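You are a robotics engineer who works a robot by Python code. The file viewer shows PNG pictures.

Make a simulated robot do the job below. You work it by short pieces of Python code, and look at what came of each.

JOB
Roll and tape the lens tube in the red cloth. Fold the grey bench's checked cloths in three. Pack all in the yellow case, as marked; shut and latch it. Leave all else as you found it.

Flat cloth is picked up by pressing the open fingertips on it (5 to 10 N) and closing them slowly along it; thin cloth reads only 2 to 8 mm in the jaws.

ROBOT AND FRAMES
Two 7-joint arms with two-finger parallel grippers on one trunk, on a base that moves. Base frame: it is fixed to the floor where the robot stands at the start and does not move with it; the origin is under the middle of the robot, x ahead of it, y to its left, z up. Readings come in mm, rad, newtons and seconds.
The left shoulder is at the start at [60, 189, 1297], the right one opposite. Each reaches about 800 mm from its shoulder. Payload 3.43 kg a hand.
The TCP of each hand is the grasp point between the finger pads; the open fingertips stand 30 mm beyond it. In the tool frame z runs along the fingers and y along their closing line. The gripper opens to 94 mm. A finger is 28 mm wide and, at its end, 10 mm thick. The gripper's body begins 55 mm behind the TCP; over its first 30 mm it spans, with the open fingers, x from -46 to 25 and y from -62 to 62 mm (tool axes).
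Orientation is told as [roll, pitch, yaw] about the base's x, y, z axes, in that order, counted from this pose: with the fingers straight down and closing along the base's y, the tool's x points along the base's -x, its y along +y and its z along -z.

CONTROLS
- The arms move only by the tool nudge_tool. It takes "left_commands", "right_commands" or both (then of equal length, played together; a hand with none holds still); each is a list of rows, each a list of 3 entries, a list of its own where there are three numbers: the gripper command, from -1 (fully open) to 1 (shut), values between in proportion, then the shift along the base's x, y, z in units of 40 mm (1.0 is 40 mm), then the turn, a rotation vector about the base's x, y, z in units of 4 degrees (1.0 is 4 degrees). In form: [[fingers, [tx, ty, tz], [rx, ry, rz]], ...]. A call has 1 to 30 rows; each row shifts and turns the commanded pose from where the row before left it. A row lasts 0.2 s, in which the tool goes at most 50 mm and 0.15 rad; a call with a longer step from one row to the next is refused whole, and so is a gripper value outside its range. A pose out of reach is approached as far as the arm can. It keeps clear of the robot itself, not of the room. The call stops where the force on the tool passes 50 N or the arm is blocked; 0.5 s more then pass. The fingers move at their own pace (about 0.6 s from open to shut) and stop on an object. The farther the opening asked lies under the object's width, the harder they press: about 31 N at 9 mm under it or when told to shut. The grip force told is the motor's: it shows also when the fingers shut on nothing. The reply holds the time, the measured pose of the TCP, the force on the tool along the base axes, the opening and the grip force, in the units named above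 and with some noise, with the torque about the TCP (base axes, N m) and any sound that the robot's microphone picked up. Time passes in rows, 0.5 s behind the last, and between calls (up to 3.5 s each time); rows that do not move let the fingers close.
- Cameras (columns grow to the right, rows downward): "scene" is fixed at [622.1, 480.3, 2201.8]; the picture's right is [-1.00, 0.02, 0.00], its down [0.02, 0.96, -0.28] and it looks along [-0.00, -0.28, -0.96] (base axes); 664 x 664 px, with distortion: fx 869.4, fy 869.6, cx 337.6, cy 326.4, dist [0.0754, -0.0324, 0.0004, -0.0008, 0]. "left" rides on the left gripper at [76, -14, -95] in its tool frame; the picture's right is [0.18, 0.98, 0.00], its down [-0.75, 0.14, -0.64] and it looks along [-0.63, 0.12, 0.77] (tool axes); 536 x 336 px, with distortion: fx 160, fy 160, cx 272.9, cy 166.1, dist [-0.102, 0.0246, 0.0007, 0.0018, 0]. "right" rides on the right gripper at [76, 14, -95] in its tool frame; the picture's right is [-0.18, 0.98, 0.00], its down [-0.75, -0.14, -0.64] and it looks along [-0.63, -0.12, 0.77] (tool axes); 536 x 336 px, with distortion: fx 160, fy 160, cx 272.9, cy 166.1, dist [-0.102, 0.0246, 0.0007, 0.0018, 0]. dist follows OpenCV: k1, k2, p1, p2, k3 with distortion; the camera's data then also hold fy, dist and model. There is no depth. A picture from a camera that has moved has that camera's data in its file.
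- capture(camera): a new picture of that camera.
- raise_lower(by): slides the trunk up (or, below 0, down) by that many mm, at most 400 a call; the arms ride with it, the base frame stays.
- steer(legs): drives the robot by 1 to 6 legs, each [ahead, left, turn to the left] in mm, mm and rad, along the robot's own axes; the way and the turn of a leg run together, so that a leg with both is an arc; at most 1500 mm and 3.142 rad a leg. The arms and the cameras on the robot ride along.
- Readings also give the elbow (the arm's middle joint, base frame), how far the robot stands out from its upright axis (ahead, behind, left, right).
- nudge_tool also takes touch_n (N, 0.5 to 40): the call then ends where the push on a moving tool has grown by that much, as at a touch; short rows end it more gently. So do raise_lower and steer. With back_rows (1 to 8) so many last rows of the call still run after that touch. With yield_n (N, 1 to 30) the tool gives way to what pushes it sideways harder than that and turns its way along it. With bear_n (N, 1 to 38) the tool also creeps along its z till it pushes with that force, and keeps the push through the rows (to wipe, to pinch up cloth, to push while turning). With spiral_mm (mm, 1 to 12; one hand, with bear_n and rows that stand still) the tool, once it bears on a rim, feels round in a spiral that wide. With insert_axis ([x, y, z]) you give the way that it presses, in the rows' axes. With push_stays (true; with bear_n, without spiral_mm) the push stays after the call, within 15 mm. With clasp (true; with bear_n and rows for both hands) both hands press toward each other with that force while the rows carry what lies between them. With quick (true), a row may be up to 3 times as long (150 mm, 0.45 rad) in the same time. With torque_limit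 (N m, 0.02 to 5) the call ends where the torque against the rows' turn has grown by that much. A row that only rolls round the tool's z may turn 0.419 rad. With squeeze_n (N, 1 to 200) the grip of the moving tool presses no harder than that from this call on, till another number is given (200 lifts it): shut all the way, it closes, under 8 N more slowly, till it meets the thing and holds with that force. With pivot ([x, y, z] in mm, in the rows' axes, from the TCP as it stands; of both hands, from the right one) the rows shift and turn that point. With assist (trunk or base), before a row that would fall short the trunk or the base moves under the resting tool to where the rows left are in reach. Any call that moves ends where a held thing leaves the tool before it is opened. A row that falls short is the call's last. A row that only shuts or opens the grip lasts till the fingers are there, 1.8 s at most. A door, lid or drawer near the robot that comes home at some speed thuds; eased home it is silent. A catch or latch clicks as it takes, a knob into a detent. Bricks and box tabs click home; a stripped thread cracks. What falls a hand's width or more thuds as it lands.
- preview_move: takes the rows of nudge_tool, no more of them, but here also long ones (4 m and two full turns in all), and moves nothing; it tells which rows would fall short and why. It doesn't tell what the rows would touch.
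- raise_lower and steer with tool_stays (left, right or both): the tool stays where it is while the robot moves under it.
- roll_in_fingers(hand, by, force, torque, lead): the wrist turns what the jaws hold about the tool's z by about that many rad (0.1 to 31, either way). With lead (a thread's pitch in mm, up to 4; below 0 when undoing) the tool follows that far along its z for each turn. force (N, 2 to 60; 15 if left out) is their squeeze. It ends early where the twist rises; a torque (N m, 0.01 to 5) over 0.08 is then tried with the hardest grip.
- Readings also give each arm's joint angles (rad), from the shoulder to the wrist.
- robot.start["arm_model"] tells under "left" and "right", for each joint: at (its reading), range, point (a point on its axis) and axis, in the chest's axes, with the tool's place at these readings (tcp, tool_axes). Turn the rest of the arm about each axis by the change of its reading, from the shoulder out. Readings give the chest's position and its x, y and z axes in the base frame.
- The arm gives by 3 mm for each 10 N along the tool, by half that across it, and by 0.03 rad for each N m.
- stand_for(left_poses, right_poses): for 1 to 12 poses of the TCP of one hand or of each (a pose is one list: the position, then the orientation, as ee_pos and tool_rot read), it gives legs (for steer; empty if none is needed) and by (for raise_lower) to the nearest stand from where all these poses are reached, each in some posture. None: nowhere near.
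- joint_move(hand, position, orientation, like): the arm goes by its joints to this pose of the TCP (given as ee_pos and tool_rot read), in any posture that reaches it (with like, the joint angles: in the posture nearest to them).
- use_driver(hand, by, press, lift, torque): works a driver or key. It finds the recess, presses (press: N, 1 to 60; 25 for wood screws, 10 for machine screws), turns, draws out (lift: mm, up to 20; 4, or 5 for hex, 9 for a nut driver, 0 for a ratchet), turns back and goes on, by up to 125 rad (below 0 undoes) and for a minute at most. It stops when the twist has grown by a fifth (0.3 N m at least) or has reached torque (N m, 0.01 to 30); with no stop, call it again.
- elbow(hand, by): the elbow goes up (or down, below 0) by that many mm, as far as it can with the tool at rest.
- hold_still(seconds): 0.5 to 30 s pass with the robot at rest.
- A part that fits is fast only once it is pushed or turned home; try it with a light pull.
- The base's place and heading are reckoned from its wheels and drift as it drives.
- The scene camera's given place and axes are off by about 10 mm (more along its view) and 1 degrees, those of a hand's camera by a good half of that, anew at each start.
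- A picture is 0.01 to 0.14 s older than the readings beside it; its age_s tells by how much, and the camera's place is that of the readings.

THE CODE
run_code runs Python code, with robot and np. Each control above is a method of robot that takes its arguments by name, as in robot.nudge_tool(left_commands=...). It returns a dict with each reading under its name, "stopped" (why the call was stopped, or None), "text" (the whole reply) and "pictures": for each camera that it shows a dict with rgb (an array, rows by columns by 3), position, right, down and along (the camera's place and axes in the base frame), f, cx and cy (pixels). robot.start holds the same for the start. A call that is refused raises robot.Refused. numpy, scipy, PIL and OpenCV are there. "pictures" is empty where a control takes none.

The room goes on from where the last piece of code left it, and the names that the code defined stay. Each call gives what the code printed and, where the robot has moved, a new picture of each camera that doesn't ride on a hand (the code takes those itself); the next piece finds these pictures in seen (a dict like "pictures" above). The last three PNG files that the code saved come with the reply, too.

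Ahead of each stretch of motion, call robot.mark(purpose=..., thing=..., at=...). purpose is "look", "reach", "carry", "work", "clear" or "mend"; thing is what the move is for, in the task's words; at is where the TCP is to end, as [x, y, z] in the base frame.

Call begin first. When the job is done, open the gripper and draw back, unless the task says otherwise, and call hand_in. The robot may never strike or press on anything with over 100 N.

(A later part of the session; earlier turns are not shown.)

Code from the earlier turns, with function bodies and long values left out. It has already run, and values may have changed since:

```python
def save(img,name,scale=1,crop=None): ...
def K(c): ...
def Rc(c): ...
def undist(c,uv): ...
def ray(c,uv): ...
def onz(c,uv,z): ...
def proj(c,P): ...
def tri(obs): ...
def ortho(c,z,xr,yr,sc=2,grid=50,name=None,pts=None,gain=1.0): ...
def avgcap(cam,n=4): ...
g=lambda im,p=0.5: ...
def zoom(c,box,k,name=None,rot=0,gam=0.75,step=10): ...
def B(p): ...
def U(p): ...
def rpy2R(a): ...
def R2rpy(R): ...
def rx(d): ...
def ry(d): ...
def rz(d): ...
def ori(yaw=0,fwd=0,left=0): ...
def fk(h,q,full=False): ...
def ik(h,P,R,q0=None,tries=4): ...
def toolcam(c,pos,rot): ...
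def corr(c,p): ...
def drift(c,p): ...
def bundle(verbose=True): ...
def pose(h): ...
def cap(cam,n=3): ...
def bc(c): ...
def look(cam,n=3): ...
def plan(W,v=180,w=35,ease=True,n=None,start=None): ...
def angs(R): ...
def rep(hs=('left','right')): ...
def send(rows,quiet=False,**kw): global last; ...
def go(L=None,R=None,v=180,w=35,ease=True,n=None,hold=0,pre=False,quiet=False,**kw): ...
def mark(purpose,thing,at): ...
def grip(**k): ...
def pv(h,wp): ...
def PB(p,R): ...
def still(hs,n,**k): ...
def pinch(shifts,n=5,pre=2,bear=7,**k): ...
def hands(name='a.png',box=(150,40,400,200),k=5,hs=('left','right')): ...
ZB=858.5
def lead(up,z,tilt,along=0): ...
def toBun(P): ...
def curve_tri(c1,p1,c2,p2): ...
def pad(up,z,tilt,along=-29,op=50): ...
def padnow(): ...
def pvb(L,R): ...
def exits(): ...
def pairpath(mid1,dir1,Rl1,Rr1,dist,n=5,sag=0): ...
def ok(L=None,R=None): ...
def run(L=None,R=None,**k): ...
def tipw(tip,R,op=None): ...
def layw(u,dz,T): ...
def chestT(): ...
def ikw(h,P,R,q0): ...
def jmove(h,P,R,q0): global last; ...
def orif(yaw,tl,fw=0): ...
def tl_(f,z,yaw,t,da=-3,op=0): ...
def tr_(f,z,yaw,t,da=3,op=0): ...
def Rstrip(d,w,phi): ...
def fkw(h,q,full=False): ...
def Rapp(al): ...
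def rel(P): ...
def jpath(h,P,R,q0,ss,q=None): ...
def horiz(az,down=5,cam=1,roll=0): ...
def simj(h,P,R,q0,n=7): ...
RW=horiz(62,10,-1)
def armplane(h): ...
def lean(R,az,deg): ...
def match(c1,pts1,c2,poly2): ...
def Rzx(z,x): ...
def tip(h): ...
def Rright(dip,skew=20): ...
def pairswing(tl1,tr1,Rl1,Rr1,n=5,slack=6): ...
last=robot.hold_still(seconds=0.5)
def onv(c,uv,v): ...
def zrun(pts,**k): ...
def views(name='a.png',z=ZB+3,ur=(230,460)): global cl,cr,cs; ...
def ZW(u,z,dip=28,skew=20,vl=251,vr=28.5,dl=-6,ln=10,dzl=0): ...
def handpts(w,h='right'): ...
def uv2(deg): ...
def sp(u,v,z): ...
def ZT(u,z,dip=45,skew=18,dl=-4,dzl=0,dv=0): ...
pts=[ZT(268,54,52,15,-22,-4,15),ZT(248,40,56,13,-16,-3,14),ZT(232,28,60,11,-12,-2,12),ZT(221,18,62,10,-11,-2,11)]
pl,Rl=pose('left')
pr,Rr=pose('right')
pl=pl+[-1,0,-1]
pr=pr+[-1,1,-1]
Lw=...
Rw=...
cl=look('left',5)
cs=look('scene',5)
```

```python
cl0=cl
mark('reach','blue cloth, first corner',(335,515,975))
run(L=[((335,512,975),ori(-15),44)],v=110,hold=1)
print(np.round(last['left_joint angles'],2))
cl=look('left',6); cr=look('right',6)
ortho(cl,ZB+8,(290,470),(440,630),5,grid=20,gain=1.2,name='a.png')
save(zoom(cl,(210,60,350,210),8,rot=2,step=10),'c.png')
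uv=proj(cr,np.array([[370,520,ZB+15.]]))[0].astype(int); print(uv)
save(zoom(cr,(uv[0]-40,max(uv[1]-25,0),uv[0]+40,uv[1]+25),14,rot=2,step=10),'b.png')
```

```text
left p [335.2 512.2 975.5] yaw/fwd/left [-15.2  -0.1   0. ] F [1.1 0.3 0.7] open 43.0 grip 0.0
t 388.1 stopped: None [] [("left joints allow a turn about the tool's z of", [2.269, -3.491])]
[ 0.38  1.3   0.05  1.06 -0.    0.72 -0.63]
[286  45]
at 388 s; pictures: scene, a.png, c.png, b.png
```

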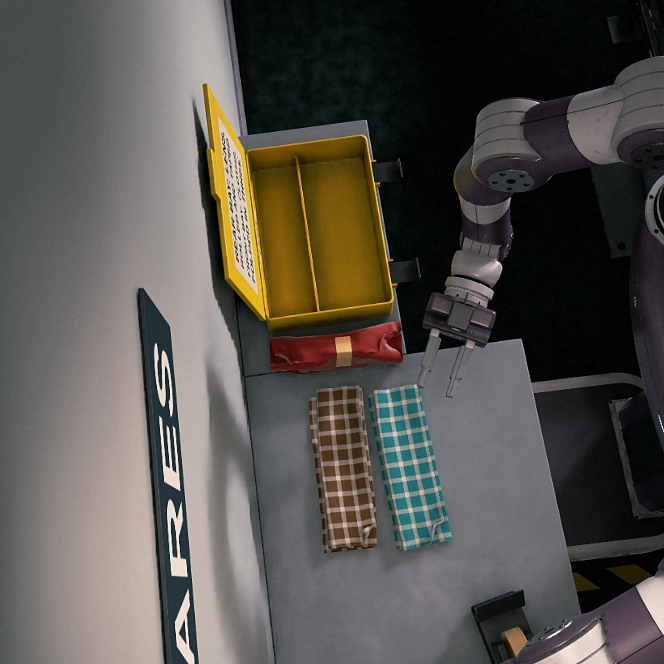

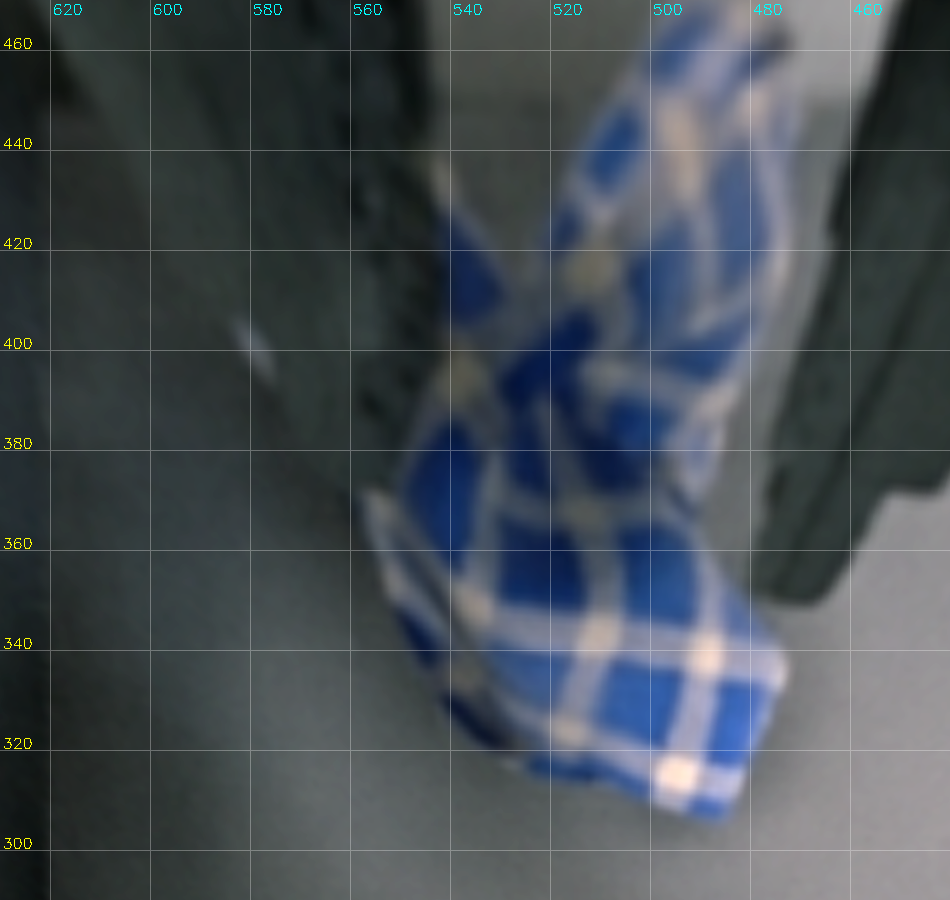

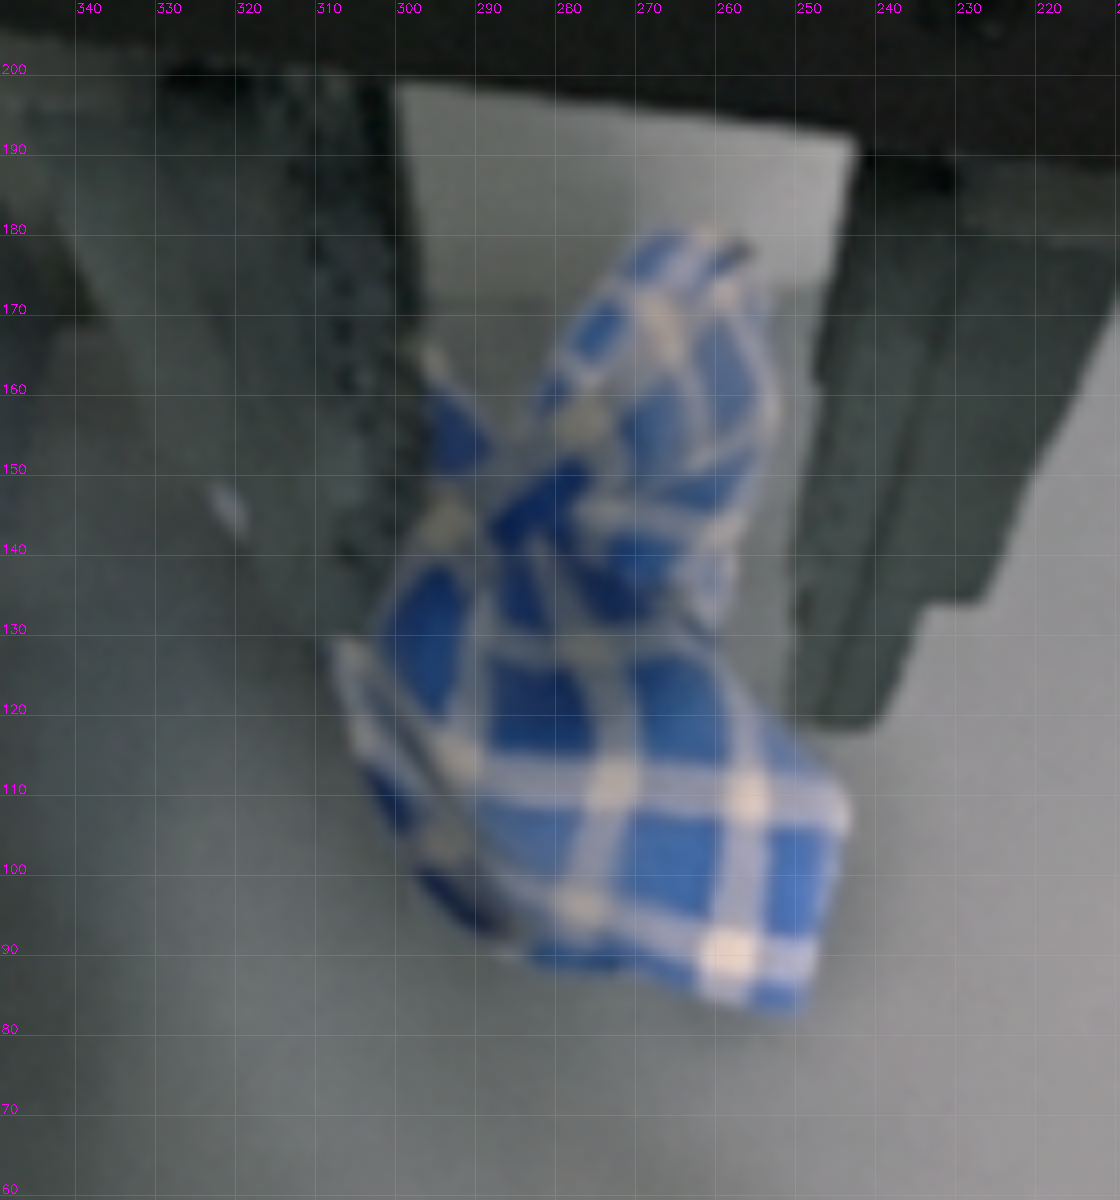

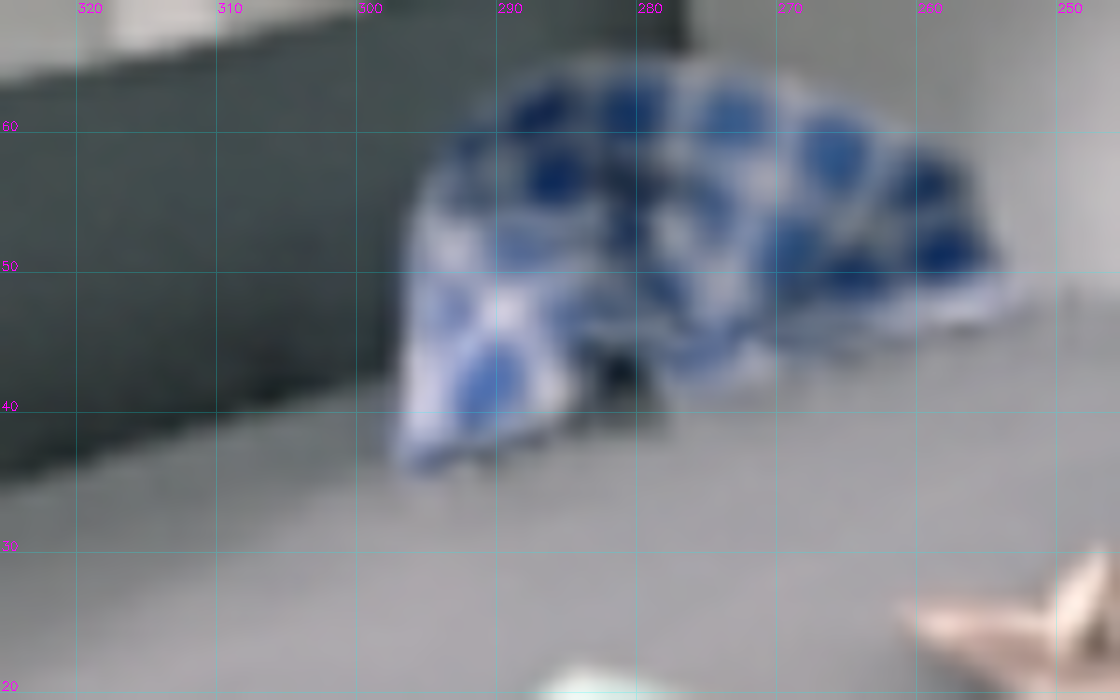

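```python
for a,b in [((307,118),(258,90)),((323,124),(276,96)),((322,139),(273,111)),((338,141),(292,114)),((299,111),(250,83)),((292,130),(243,108)),((328,119),(283,90)),((288,183),(257,178))]:
    print(a,tri([(cl0,a),(cl,b)]))
print('peak ray'); 
for z in (20,30,40,50,60,70,80):
    P=onz(cl0,(341,190),ZB+z); print(z,P.round(),proj(cr,np.array([P]))[0].round(1),proj(cl,np.array([P]))[0].round(1))
save(zoom(cl0,(280,100,370,200),12,rot=2,step=10,gam=0.6),'a.png')
```

```text
(307, 118) (array([314.9, 494.3, 864.2]), [0.5, 0.5])
(323, 124) (array([321.2, 515.8, 872.2]), [0.7, 0.7])
(322, 139) (array([331.8, 511.2, 893.5]), [0.1, 0.1])
(338, 141) (array([335.4, 532.7, 895. ]), [0.7, 0.7])
(299, 111) (array([308.4, 484.1, 853.3]), [0.5, 0.5])
(292, 130) (array([334.6, 472.9, 863.8]), [2.0, 2.0])
(328, 119) (array([317. , 524.4, 864.6]), [0.3, 0.3])
(288, 183) (array([486.4, 469.9, 833.4]), [5.2, 5.2])
peak ray
20 [456. 570. 878.] [271.3  54.4] [312.5 178.1]
30 [444. 564. 888.] [273.7  56.6] [310.7 177.4]
40 [432. 558. 898.] [276.3  58.9] [308.7 176.5]
50 [420. 552. 908.] [278.8  61.3] [306.4 175.5]
60 [408. 546. 918.] [281.5  63.7] [303.7 174.4]
70 [396. 540. 928.] [284.2  66.2] [300.7 173. ]
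80 [384. 534. 938.] [287.   68.7] [297.1 171.5]
at 388 s; pictures: a.png
```

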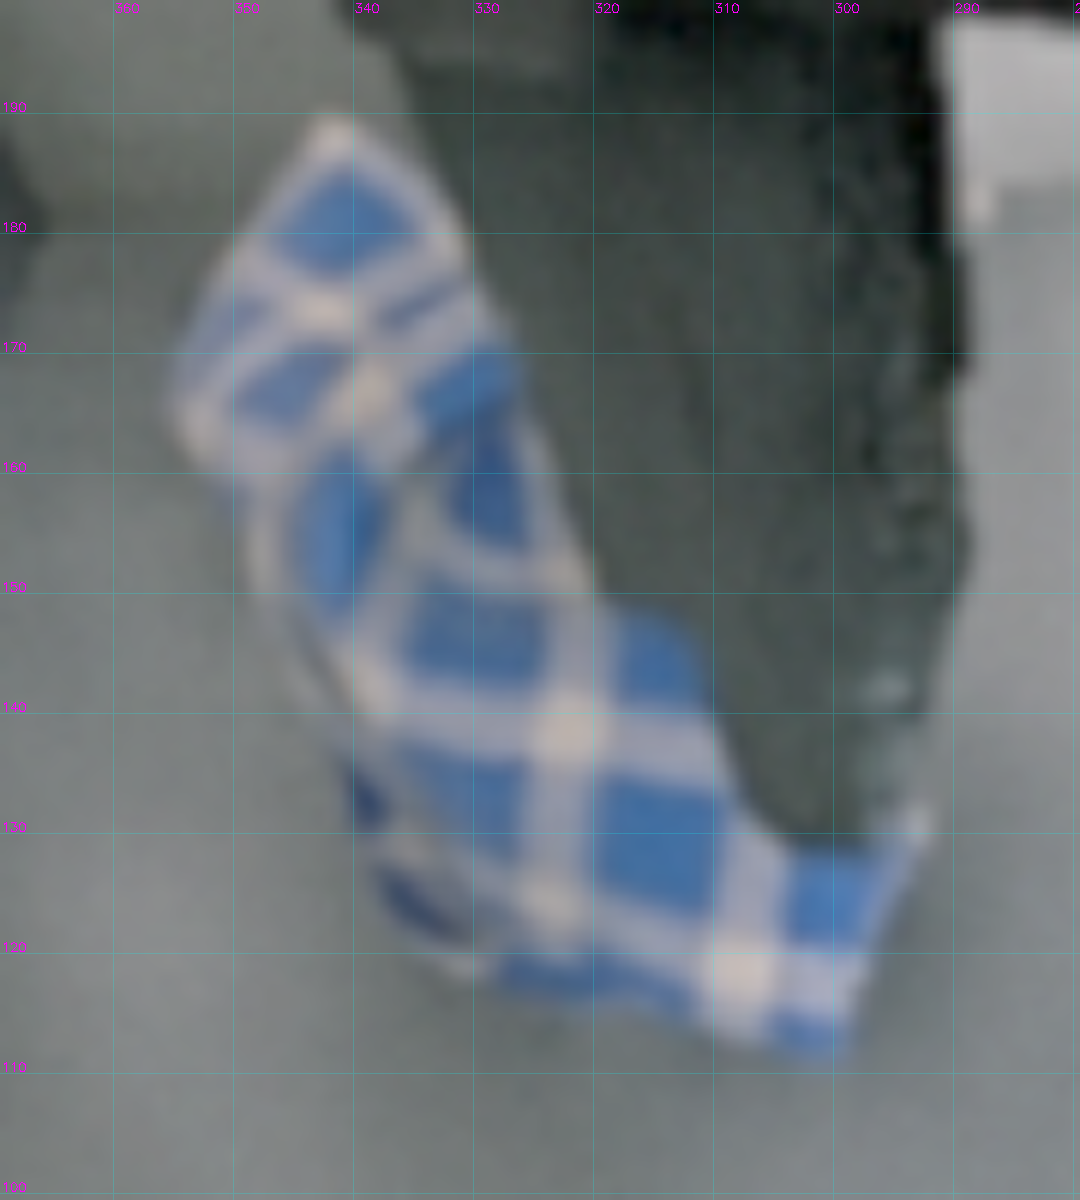

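```python
PK=np.array([402,543,923.])
def camview(P,R,pts,h='left'):
    p0,R0=pose(h); c=cl if h=='left' else cr
    T=[p0+R0@(R.T@(np.array(x,float)-P)) for x in pts]
    return proj(c,np.array(T)).round(1)
for yaw in (-15,-35,-55):
  for P in [(365,530,995),(378,535,990)]:
    R=lean(ori(yaw),22,22); P=np.array(P,float)
    e,q=ikw('left',P,R,last['left_joint angles'])
    print(yaw,P,'tip',(P+R[:,2]*30).round(),'cam',(P+R@[76,-14,-95]).round(),camview(P,R,[PK]),round(e,1),q.round(2))
```

```text
-15 [365. 530. 995.] tip [375. 534. 967.] cam [ 260.  525. 1057.] [[276.2 121.4]] 0.0 [ 0.39  1.13  0.18  1.27 -0.01  0.18 -0.63]
-15 [378. 535. 990.] tip [388. 539. 962.] cam [ 273.  530. 1052.] [[272.2 116.6]] 0.0 [ 0.39  1.19  0.15  1.19 -0.01  0.23 -0.63]
-35 [365. 530. 995.] tip [375. 534. 967.] cam [ 265.  550. 1063.] [[278.8 120.3]] 0.0 [ 0.39  1.13  0.18  1.27 -0.01  0.18 -0.98]
-35 [378. 535. 990.] tip [388. 539. 962.] cam [ 278.  555. 1058.] [[272.1 117.3]] 0.0 [ 0.39  1.19  0.15  1.19 -0.01  0.23 -0.98]
-55 [365. 530. 995.] tip [375. 534. 967.] cam [ 279.  572. 1072.] [[280.9 118.4]] 0.0 [ 0.39  1.13  0.18  1.27 -0.01  0.18 -1.33]
-55 [378. 535. 990.] tip [388. 539. 962.] cam [ 292.  577. 1067.] [[272.2 118. ]] 0.0 [ 0.39  1.19  0.15  1.2  -0.01  0.23 -1.33]
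at 388 s; pictures: none, as the robot has not moved
```

```python
cl1=cl
R=lean(ori(-50),22,18); P=np.array([374,534,993.])
mark('reach','blue cloth, raised corner',P)
run(L=[(P,R,52)],v=80,w=35,hold=1)
print(np.round(last['left_joint angles'],2))
cl=look('left',6)
save(zoom(cl,(210,50,350,200),8,rot=2,step=10,gam=0.55),'c.png')
for z in (20,30,40,50,60,70,80):
    P=onz(cl0,(341,190),ZB+z); print(z,P.round(),proj(cl,np.array([P]))[0].round(1))
```

```text
left p [374.3 533.3 992.6] yaw/fwd/left [-49.1  16.6   7. ] F [ 0.6 -0.2  0.7] open 50.9 grip 0.0
t 390.3 stopped: None [] [("left joints allow a turn about the tool's z of", [1.745, -4.189])]
[ 0.39  1.19  0.13  1.17 -0.01  0.33 -1.24]
20 [456. 570. 878.] [303.3 113.8]
30 [444. 564. 888.] [298.9 114.8]
40 [432. 558. 898.] [293.8 116. ]
50 [420. 552. 908.] [288.1 117.4]
60 [408. 546. 918.] [281.6 119. ]
70 [396. 540. 928.] [274.1 120.9]
80 [384. 534. 938.] [265.3 123.1]
at 390 s; pictures: scene, c.png
```

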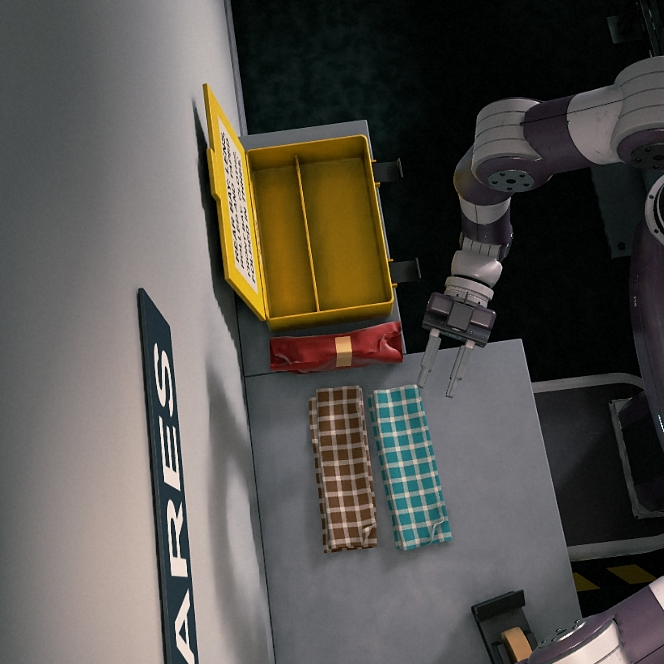

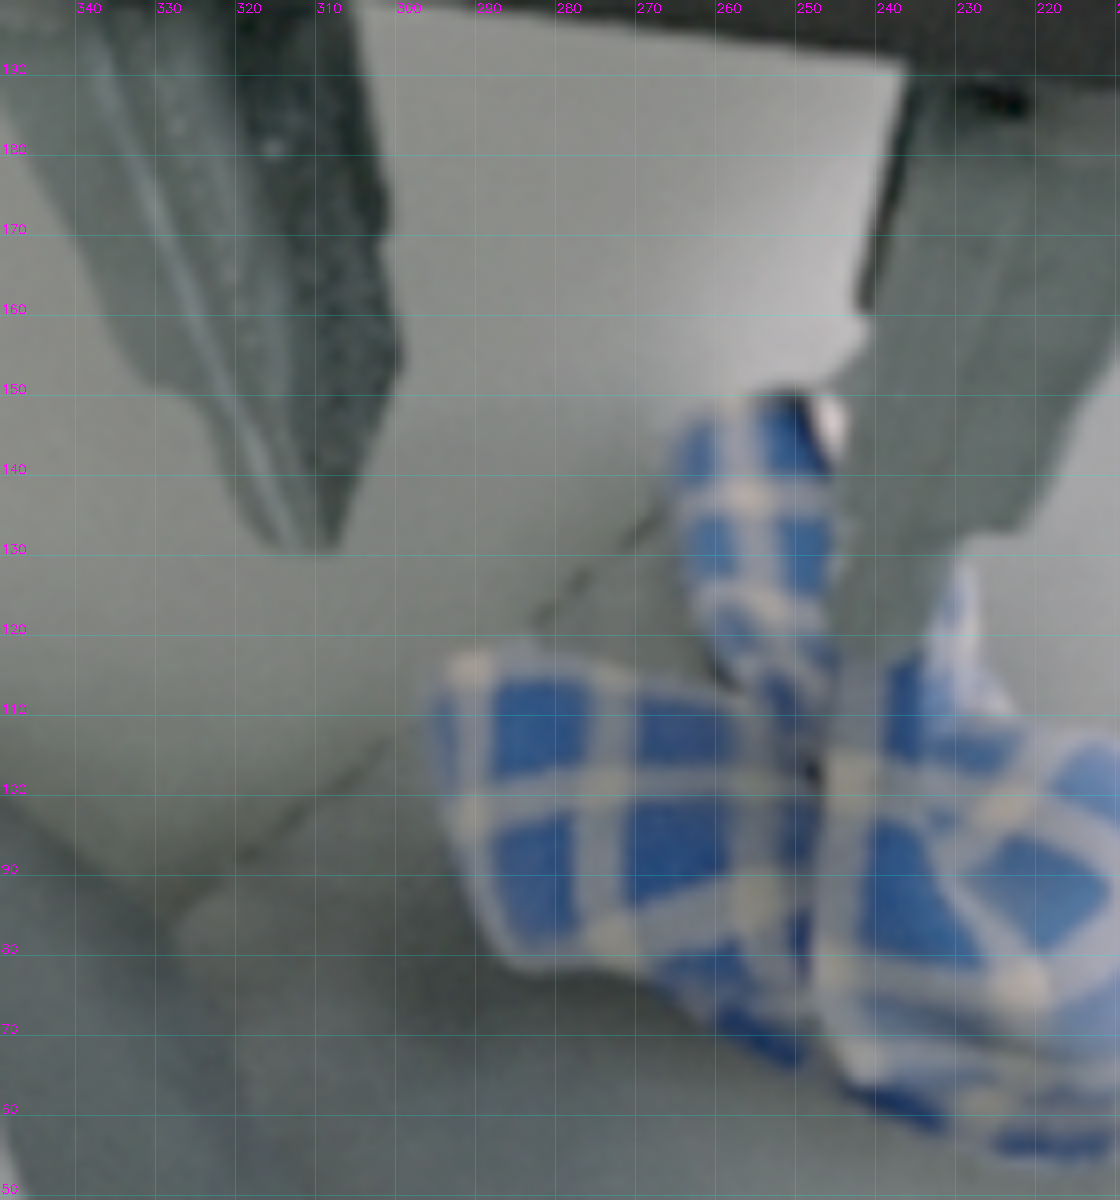

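```python
cB=np.r_[306.5,484.5,0]+uv2(28)*16; RBl=ori(-62)
mark('reach','blue cloth, near end',cB+[0,0,890])
run(L=[(cB+[8,6,965],lean(RBl,22,6),30),(cB+[0,0,930],RBl,25),(cB+[0,0,893.5],RBl,24)],v=[110,90,50])
still(['left'],3,bear_n=7)
pinch({'left':(0,0,0)},n=5,pre=1)
cl=look('left',4)
save(zoom(cl,(200,40,400,200),5,rot=2,step=50,gam=0.7),'a.png')
```

```text
left p [320.6 491.9 894.7] yaw/fwd/left [-62.1   0.2   0.1] F [ 0.8 -0.5  2. ] open 24.5 grip 0.0
t 392.9 stopped: None [] [("left joints allow a turn about the tool's z of", [1.571, -4.363])]
left p [321.4 491.6 893. ] yaw/fwd/left [-62.    0.3   0.1] F [0.7 0.7 5. ] open 24.5 grip 0.0
t 394.1 stopped: None [] [('left_mean force', [0.87, 0.37, 3.46]), ('right_mean force', [-0.2, -0.35, 1.09]), ("left joints allow a turn about the tool's z of", [1.571, -4.363])]
left p [321.6 491.5 892.4] yaw/fwd/left [-61.9   0.4   0.3] F [1.6 0.7 7.5] open 0.0 grip 23.5
t 400.8 stopped: None [] [('left_mean force', [0.97, 0.22, 6.85]), ('right_mean force', [-0.2, -0.4, 1.07]), ("left joints allow a turn about the tool's z of", [1.571, -4.363])]
at 401 s; pictures: scene, a.png
```

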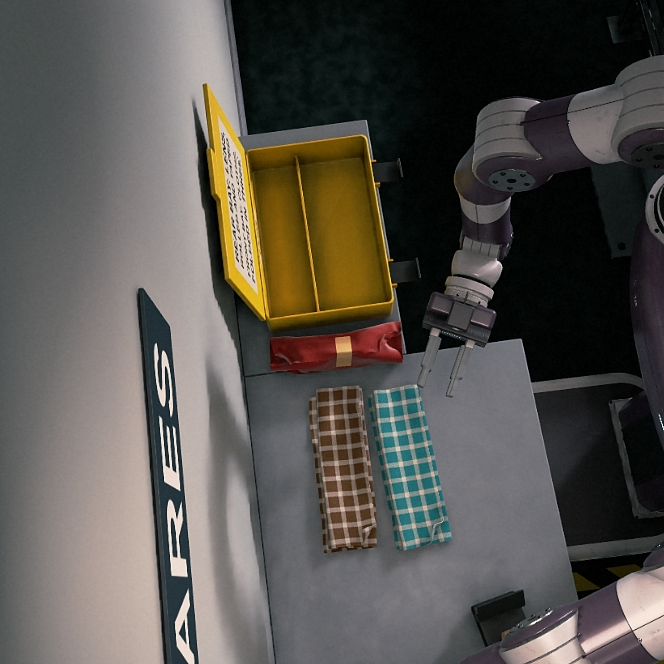

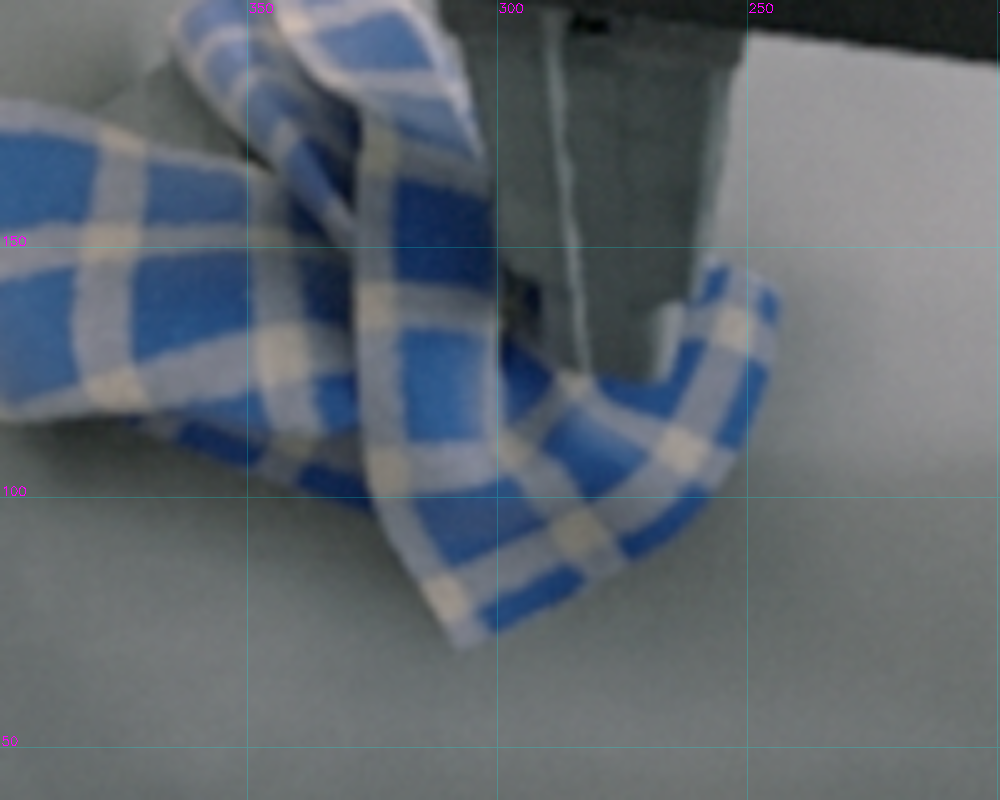

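```python
cl2=cl
for z in (0,10,20,30): print(z,onz(cl2,(307,69),ZB+z).round(1),onz(cl2,(325,104),ZB+z).round(1),onz(cl2,(275,87),ZB+z).round(1))
p,R=pose('left')
mark('mend','blue cloth, its freed corner',(312,528,950))
run(L=[(p+[0,0,25],R,4),((318,505,948),R,22),((312,528,952),ori(-62),34)],v=[50,80,80],hold=1)
cl=look('left',6); cr=look('right',6)
save(zoom(cl,(210,30,370,190),7,rot=2,step=10,gam=0.6),'a.png')
save(zoom(cr,(255,20,335,75),14,rot=2,step=10),'b.png')
```

```text
0 [306.1 547.3 858.5] [335.5 539.3 858.5] [296.7 523.4 858.5]
10 [303.6 547.2 868.5] [330.8 539.8 868.5] [295.  525.2 868.5]
20 [301.2 547.  878.5] [326.  540.2 878.5] [293.4 526.9 878.5]
30 [298.8 546.8 888.5] [321.3 540.7 888.5] [291.7 528.6 888.5]
left p [311.2 528.3 948.5] yaw/fwd/left [-61.9  -0.2  -0.4] F [0.7 0.3 0.2] open 34.7 grip 0.0
t 403.3 stopped: None [] [("left joints allow a turn about the tool's z of", [1.396, -4.363])]
at 403 s; pictures: scene, a.png, b.png
```

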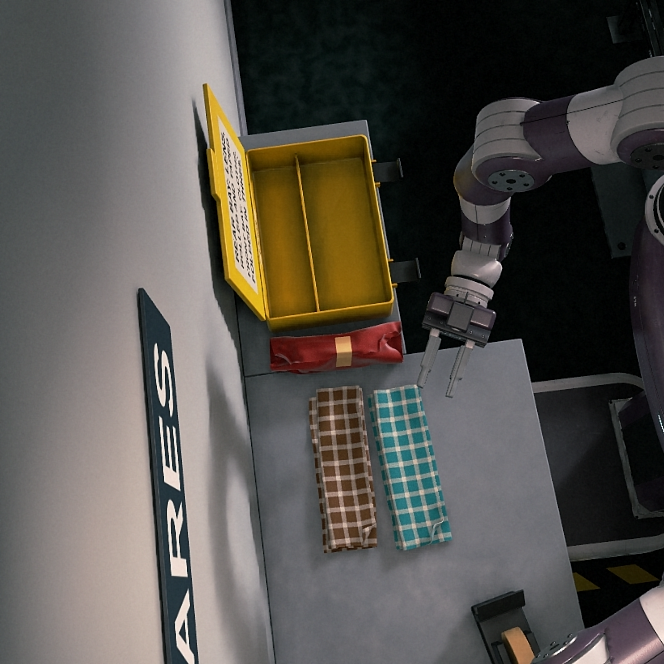

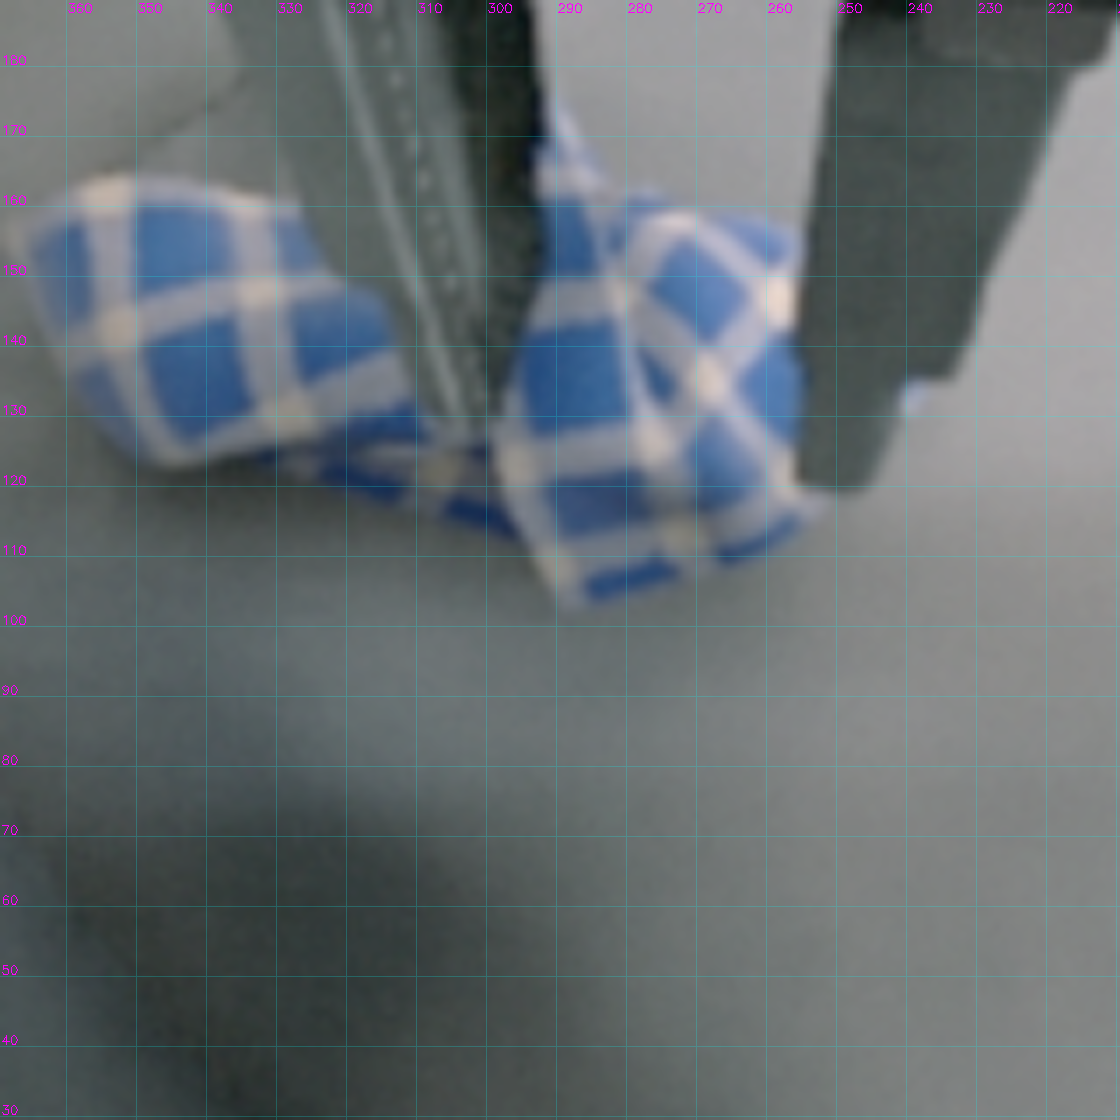

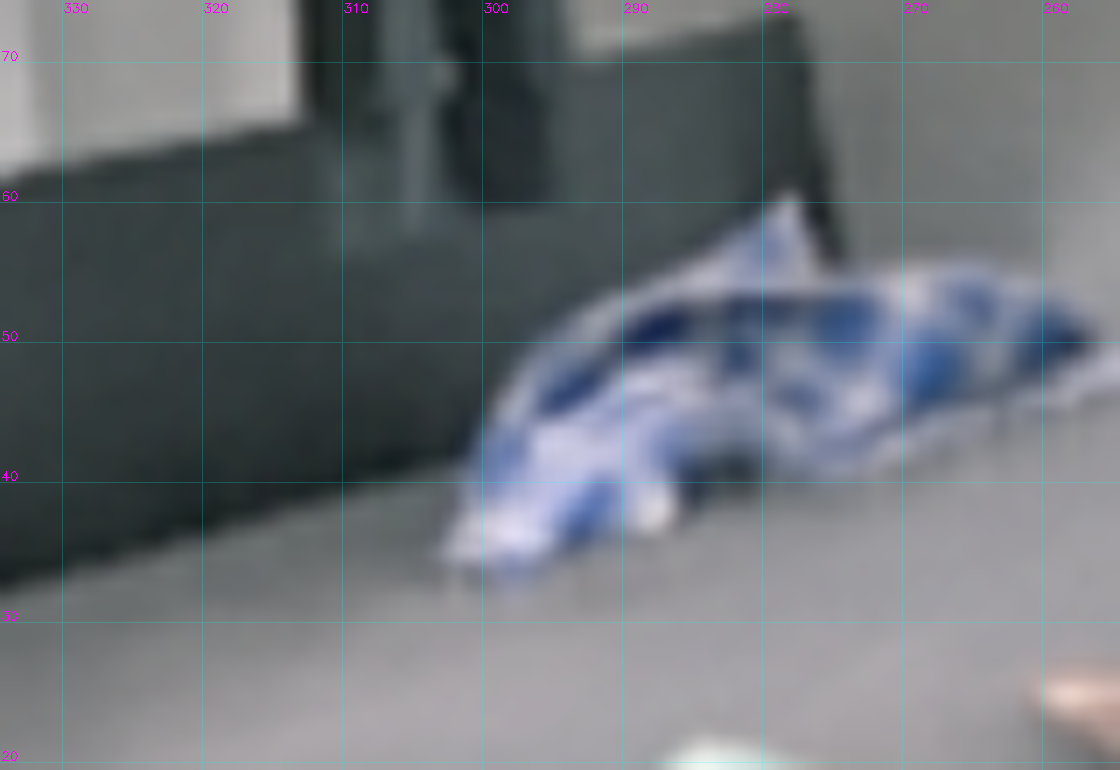

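```python
for nm,uv in dict(tip=(288.5,102.5),c00=(289,108),c01=(272,112),c02=(257,120),c10=(296,122),c11=(277,126),c20=(294,146),c21=(281,147)).items():
    print(nm,[onz(cl,uv,ZB+z)[:2].round().tolist() for z in (0,10,20,30)])
for z in (0,5,10,15): print(z,proj(cr,np.array([onz(cl,(288.5,102.5),ZB+z),onz(cl,(255,114),ZB+z)])).round(1).tolist())
ortho(cl,ZB+6,(280,400),(470,590),7,grid=10,gain=1.4,name='a.png')
```

```text
tip [[318.0, 546.0], [315.0, 548.0], [312.0, 551.0], [309.0, 553.0]]
c00 [[322.0, 542.0], [319.0, 544.0], [316.0, 547.0], [313.0, 549.0]]
c01 [[310.0, 526.0], [308.0, 529.0], [305.0, 532.0], [303.0, 535.0]]
c02 [[303.0, 506.0], [301.0, 511.0], [299.0, 515.0], [297.0, 519.0]]
c10 [[341.0, 535.0], [337.0, 537.0], [333.0, 540.0], [329.0, 543.0]]
c11 [[327.0, 516.0], [323.0, 520.0], [320.0, 523.0], [317.0, 527.0]]
c20 [[364.0, 508.0], [358.0, 512.0], [353.0, 516.0], [348.0, 520.0]]
c21 [[351.0, 496.0], [346.0, 500.0], [342.0, 505.0], [337.0, 510.0]]
0 [[304.4, 36.5], [307.1, 33.0]]
5 [[305.1, 38.3], [307.8, 35.0]]
10 [[305.9, 40.0], [308.5, 37.0]]
15 [[306.6, 41.8], [309.1, 39.0]]
at 403 s; pictures: a.png
```

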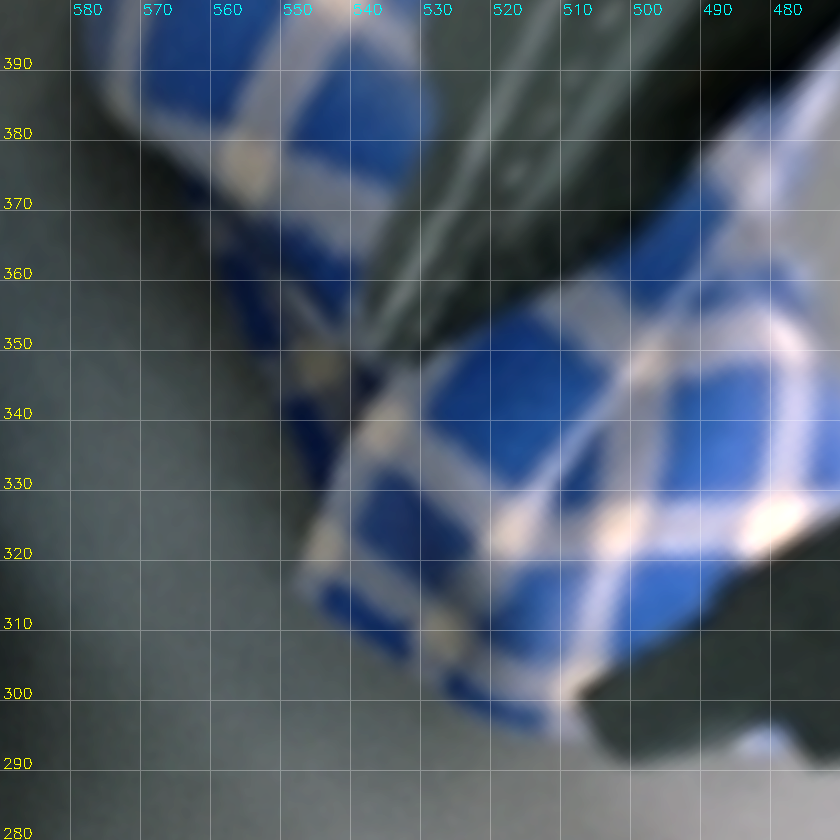

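```python
cB=np.r_[317,547,0]+uv2(283)*12.5; RBl=lean(ori(13),283,6)
T=lambda z,op: tipw(cB+[0,0,ZB+z],RBl,op)
mark('reach','blue cloth, first corner',T(3,28)[0])
run(L=[T(48,30),T(6,28)],v=[90,45],w=45)
print(np.round(last['left_joint angles'],2))
cl=look('left',5)
save(zoom(cl,(220,60,340,180),8,rot=2,step=10,gam=0.6),'a.png')
```

```text
left p [318.5 537.8 894.8] yaw/fwd/left [12.5  1.  -5.9] F [0.9 0.1 0.6] open 25.7 grip 0.0
t 407.1 stopped: None [] [("left joints allow a turn about the tool's z of", [2.618, -3.316])]
[ 0.48  1.56  0.05  0.81  0.15  0.76 -0.36]
at 407 s; pictures: scene, a.png
```

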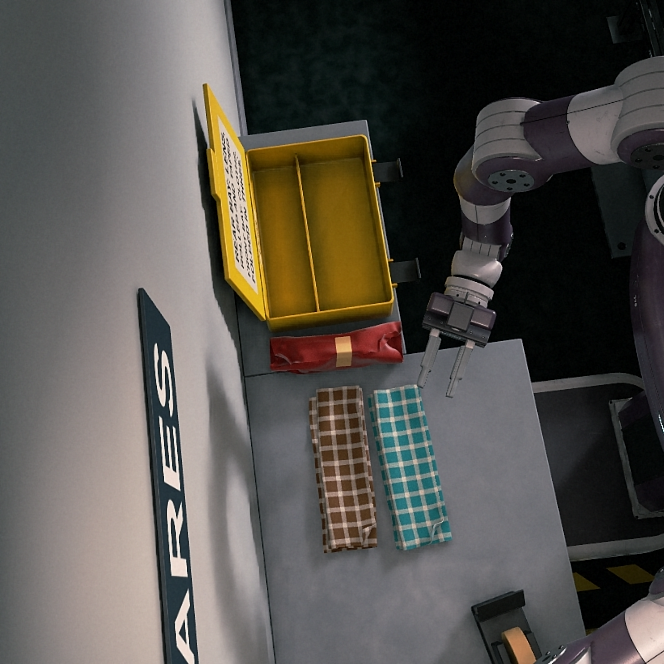

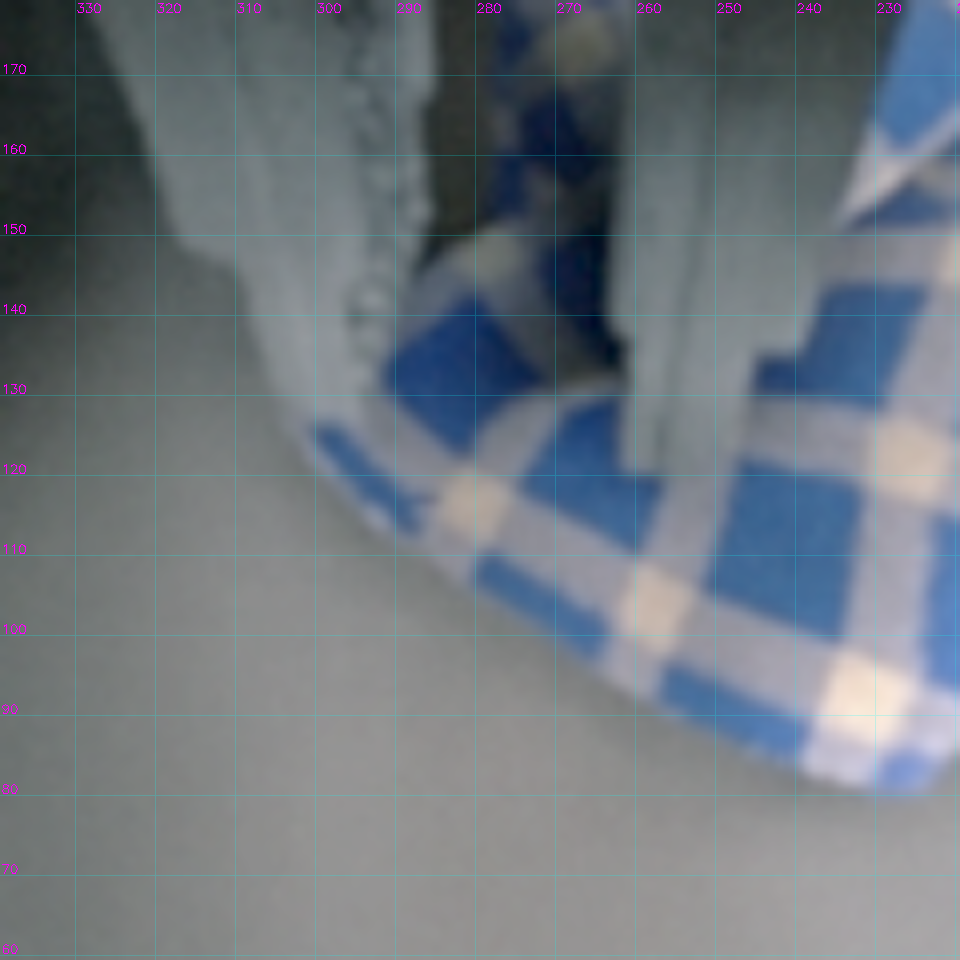

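```python
still(['left'],3,bear_n=7)
pinch({'left':(0,0,0)},n=6,pre=1)
cl=look('left',4)
save(zoom(cl,(200,40,360,190),6,rot=2,step=50,gam=0.7),'a.png')
```

```text
left p [319.6 537.1 890.4] yaw/fwd/left [12.6  1.  -6.1] F [0.6 0.4 4.4] open 25.7 grip 0.4
t 408.1 stopped: None [] [('left_mean force', [0.85, 0.33, 2.74]), ('right_mean force', [-0.22, -0.44, 1.04]), ("left joints allow a turn about the tool's z of", [2.618, -3.316])]
left p [319.7 537.2 890. ] yaw/fwd/left [12.9  1.1 -6.1] F [1.6 0.1 5.1] open 2.0 grip 31.3
t 411.2 stopped: None [] [('left_mean force', [0.77, -0.56, 6.78]), ('right_mean force', [-0.23, -0.43, 1.01]), ("left joints allow a turn about the tool's z of", [2.618, -3.316])]
at 411 s; pictures: scene, a.png
```

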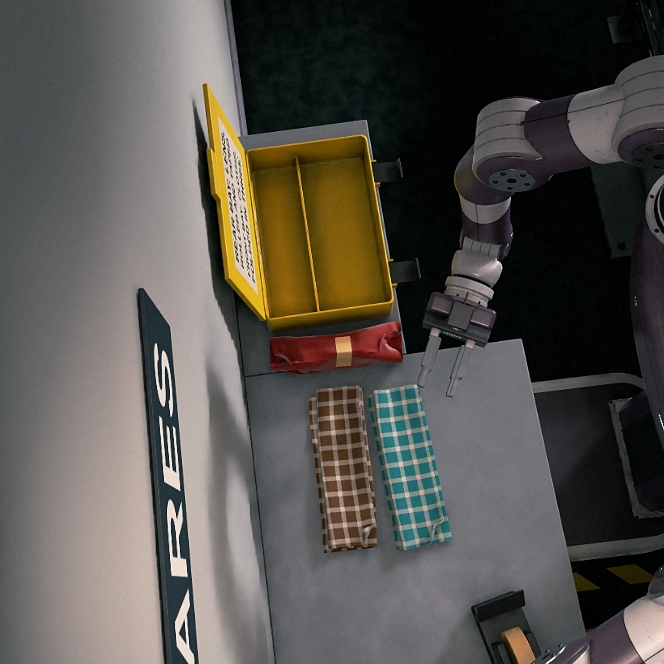

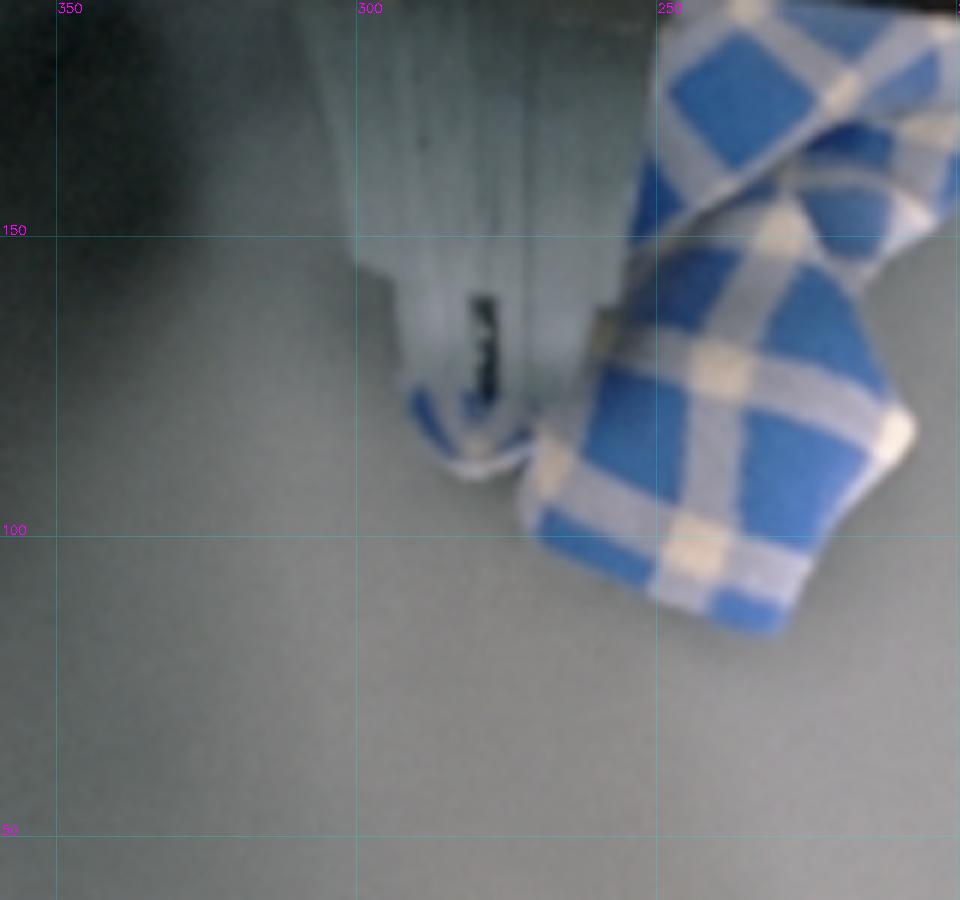

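```python
p,R=pose('left')
RH=ori(70,3,0); PH_=np.array([215,262,1244.])
Lw=[(p+[-3,-3,40],R,0),((300,500,1040),ori(24,2,-2),0),((272,440,1180),ori(42,4,0),0),((240,350,1238),ori(58,3,0),0),(PH_,RH,0)]
mark('carry','blue cloth, lift it to hang',PH_)
run(L=Lw,v=[100,170,170,140,90],w=40,hold=4)
print(np.round(last['left_joint angles'],2))
```

```text
left p [ 214.1  262.2 1241.8] yaw/fwd/left [69.6  2.7  0.3] F [1.  0.3 0.2] open 2.0 grip 31.4
t 417.3 stopped: None [] [('left_mean force', [1.04, 0.47, 0.35]), ('right_mean force', [-0.31, -0.44, 0.91]), ("left joints allow a turn about the tool's z of", [4.363, -1.571])]
[-0.16  0.24  0.19  1.87 -0.02  0.79  1.4 ]
at 418 s; pictures: scene
```

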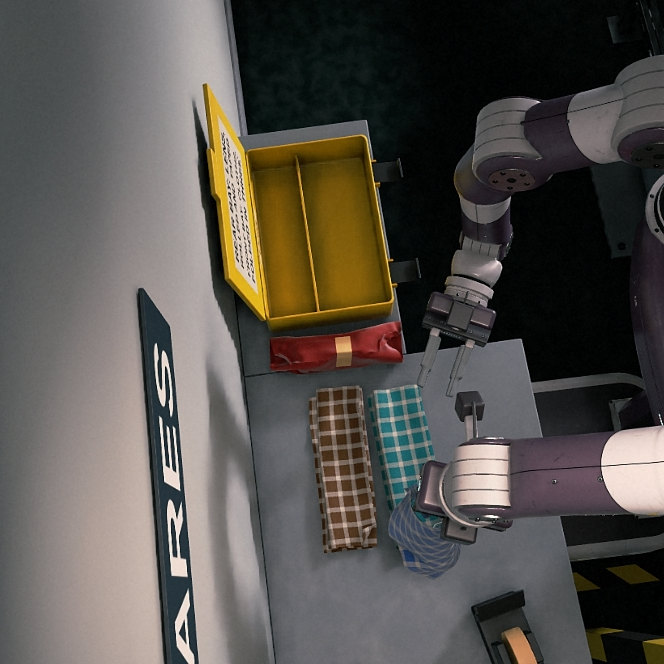

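```python
cl=look('left',4); cr=look('right',4); cs=look('scene',3)
save(np.hstack([zoom(cl,(210,20,350,170),6,rot=2,step=10,gam=0.7),zoom(cr,(230,20,370,170),6,rot=2,step=10,gam=0.7)]),'a.png')
save(zoom(cs,(360,430,520,590),6,step=10,gam=0.7),'b.png')
```

```text
at 420 s; pictures: a.png, b.png
```

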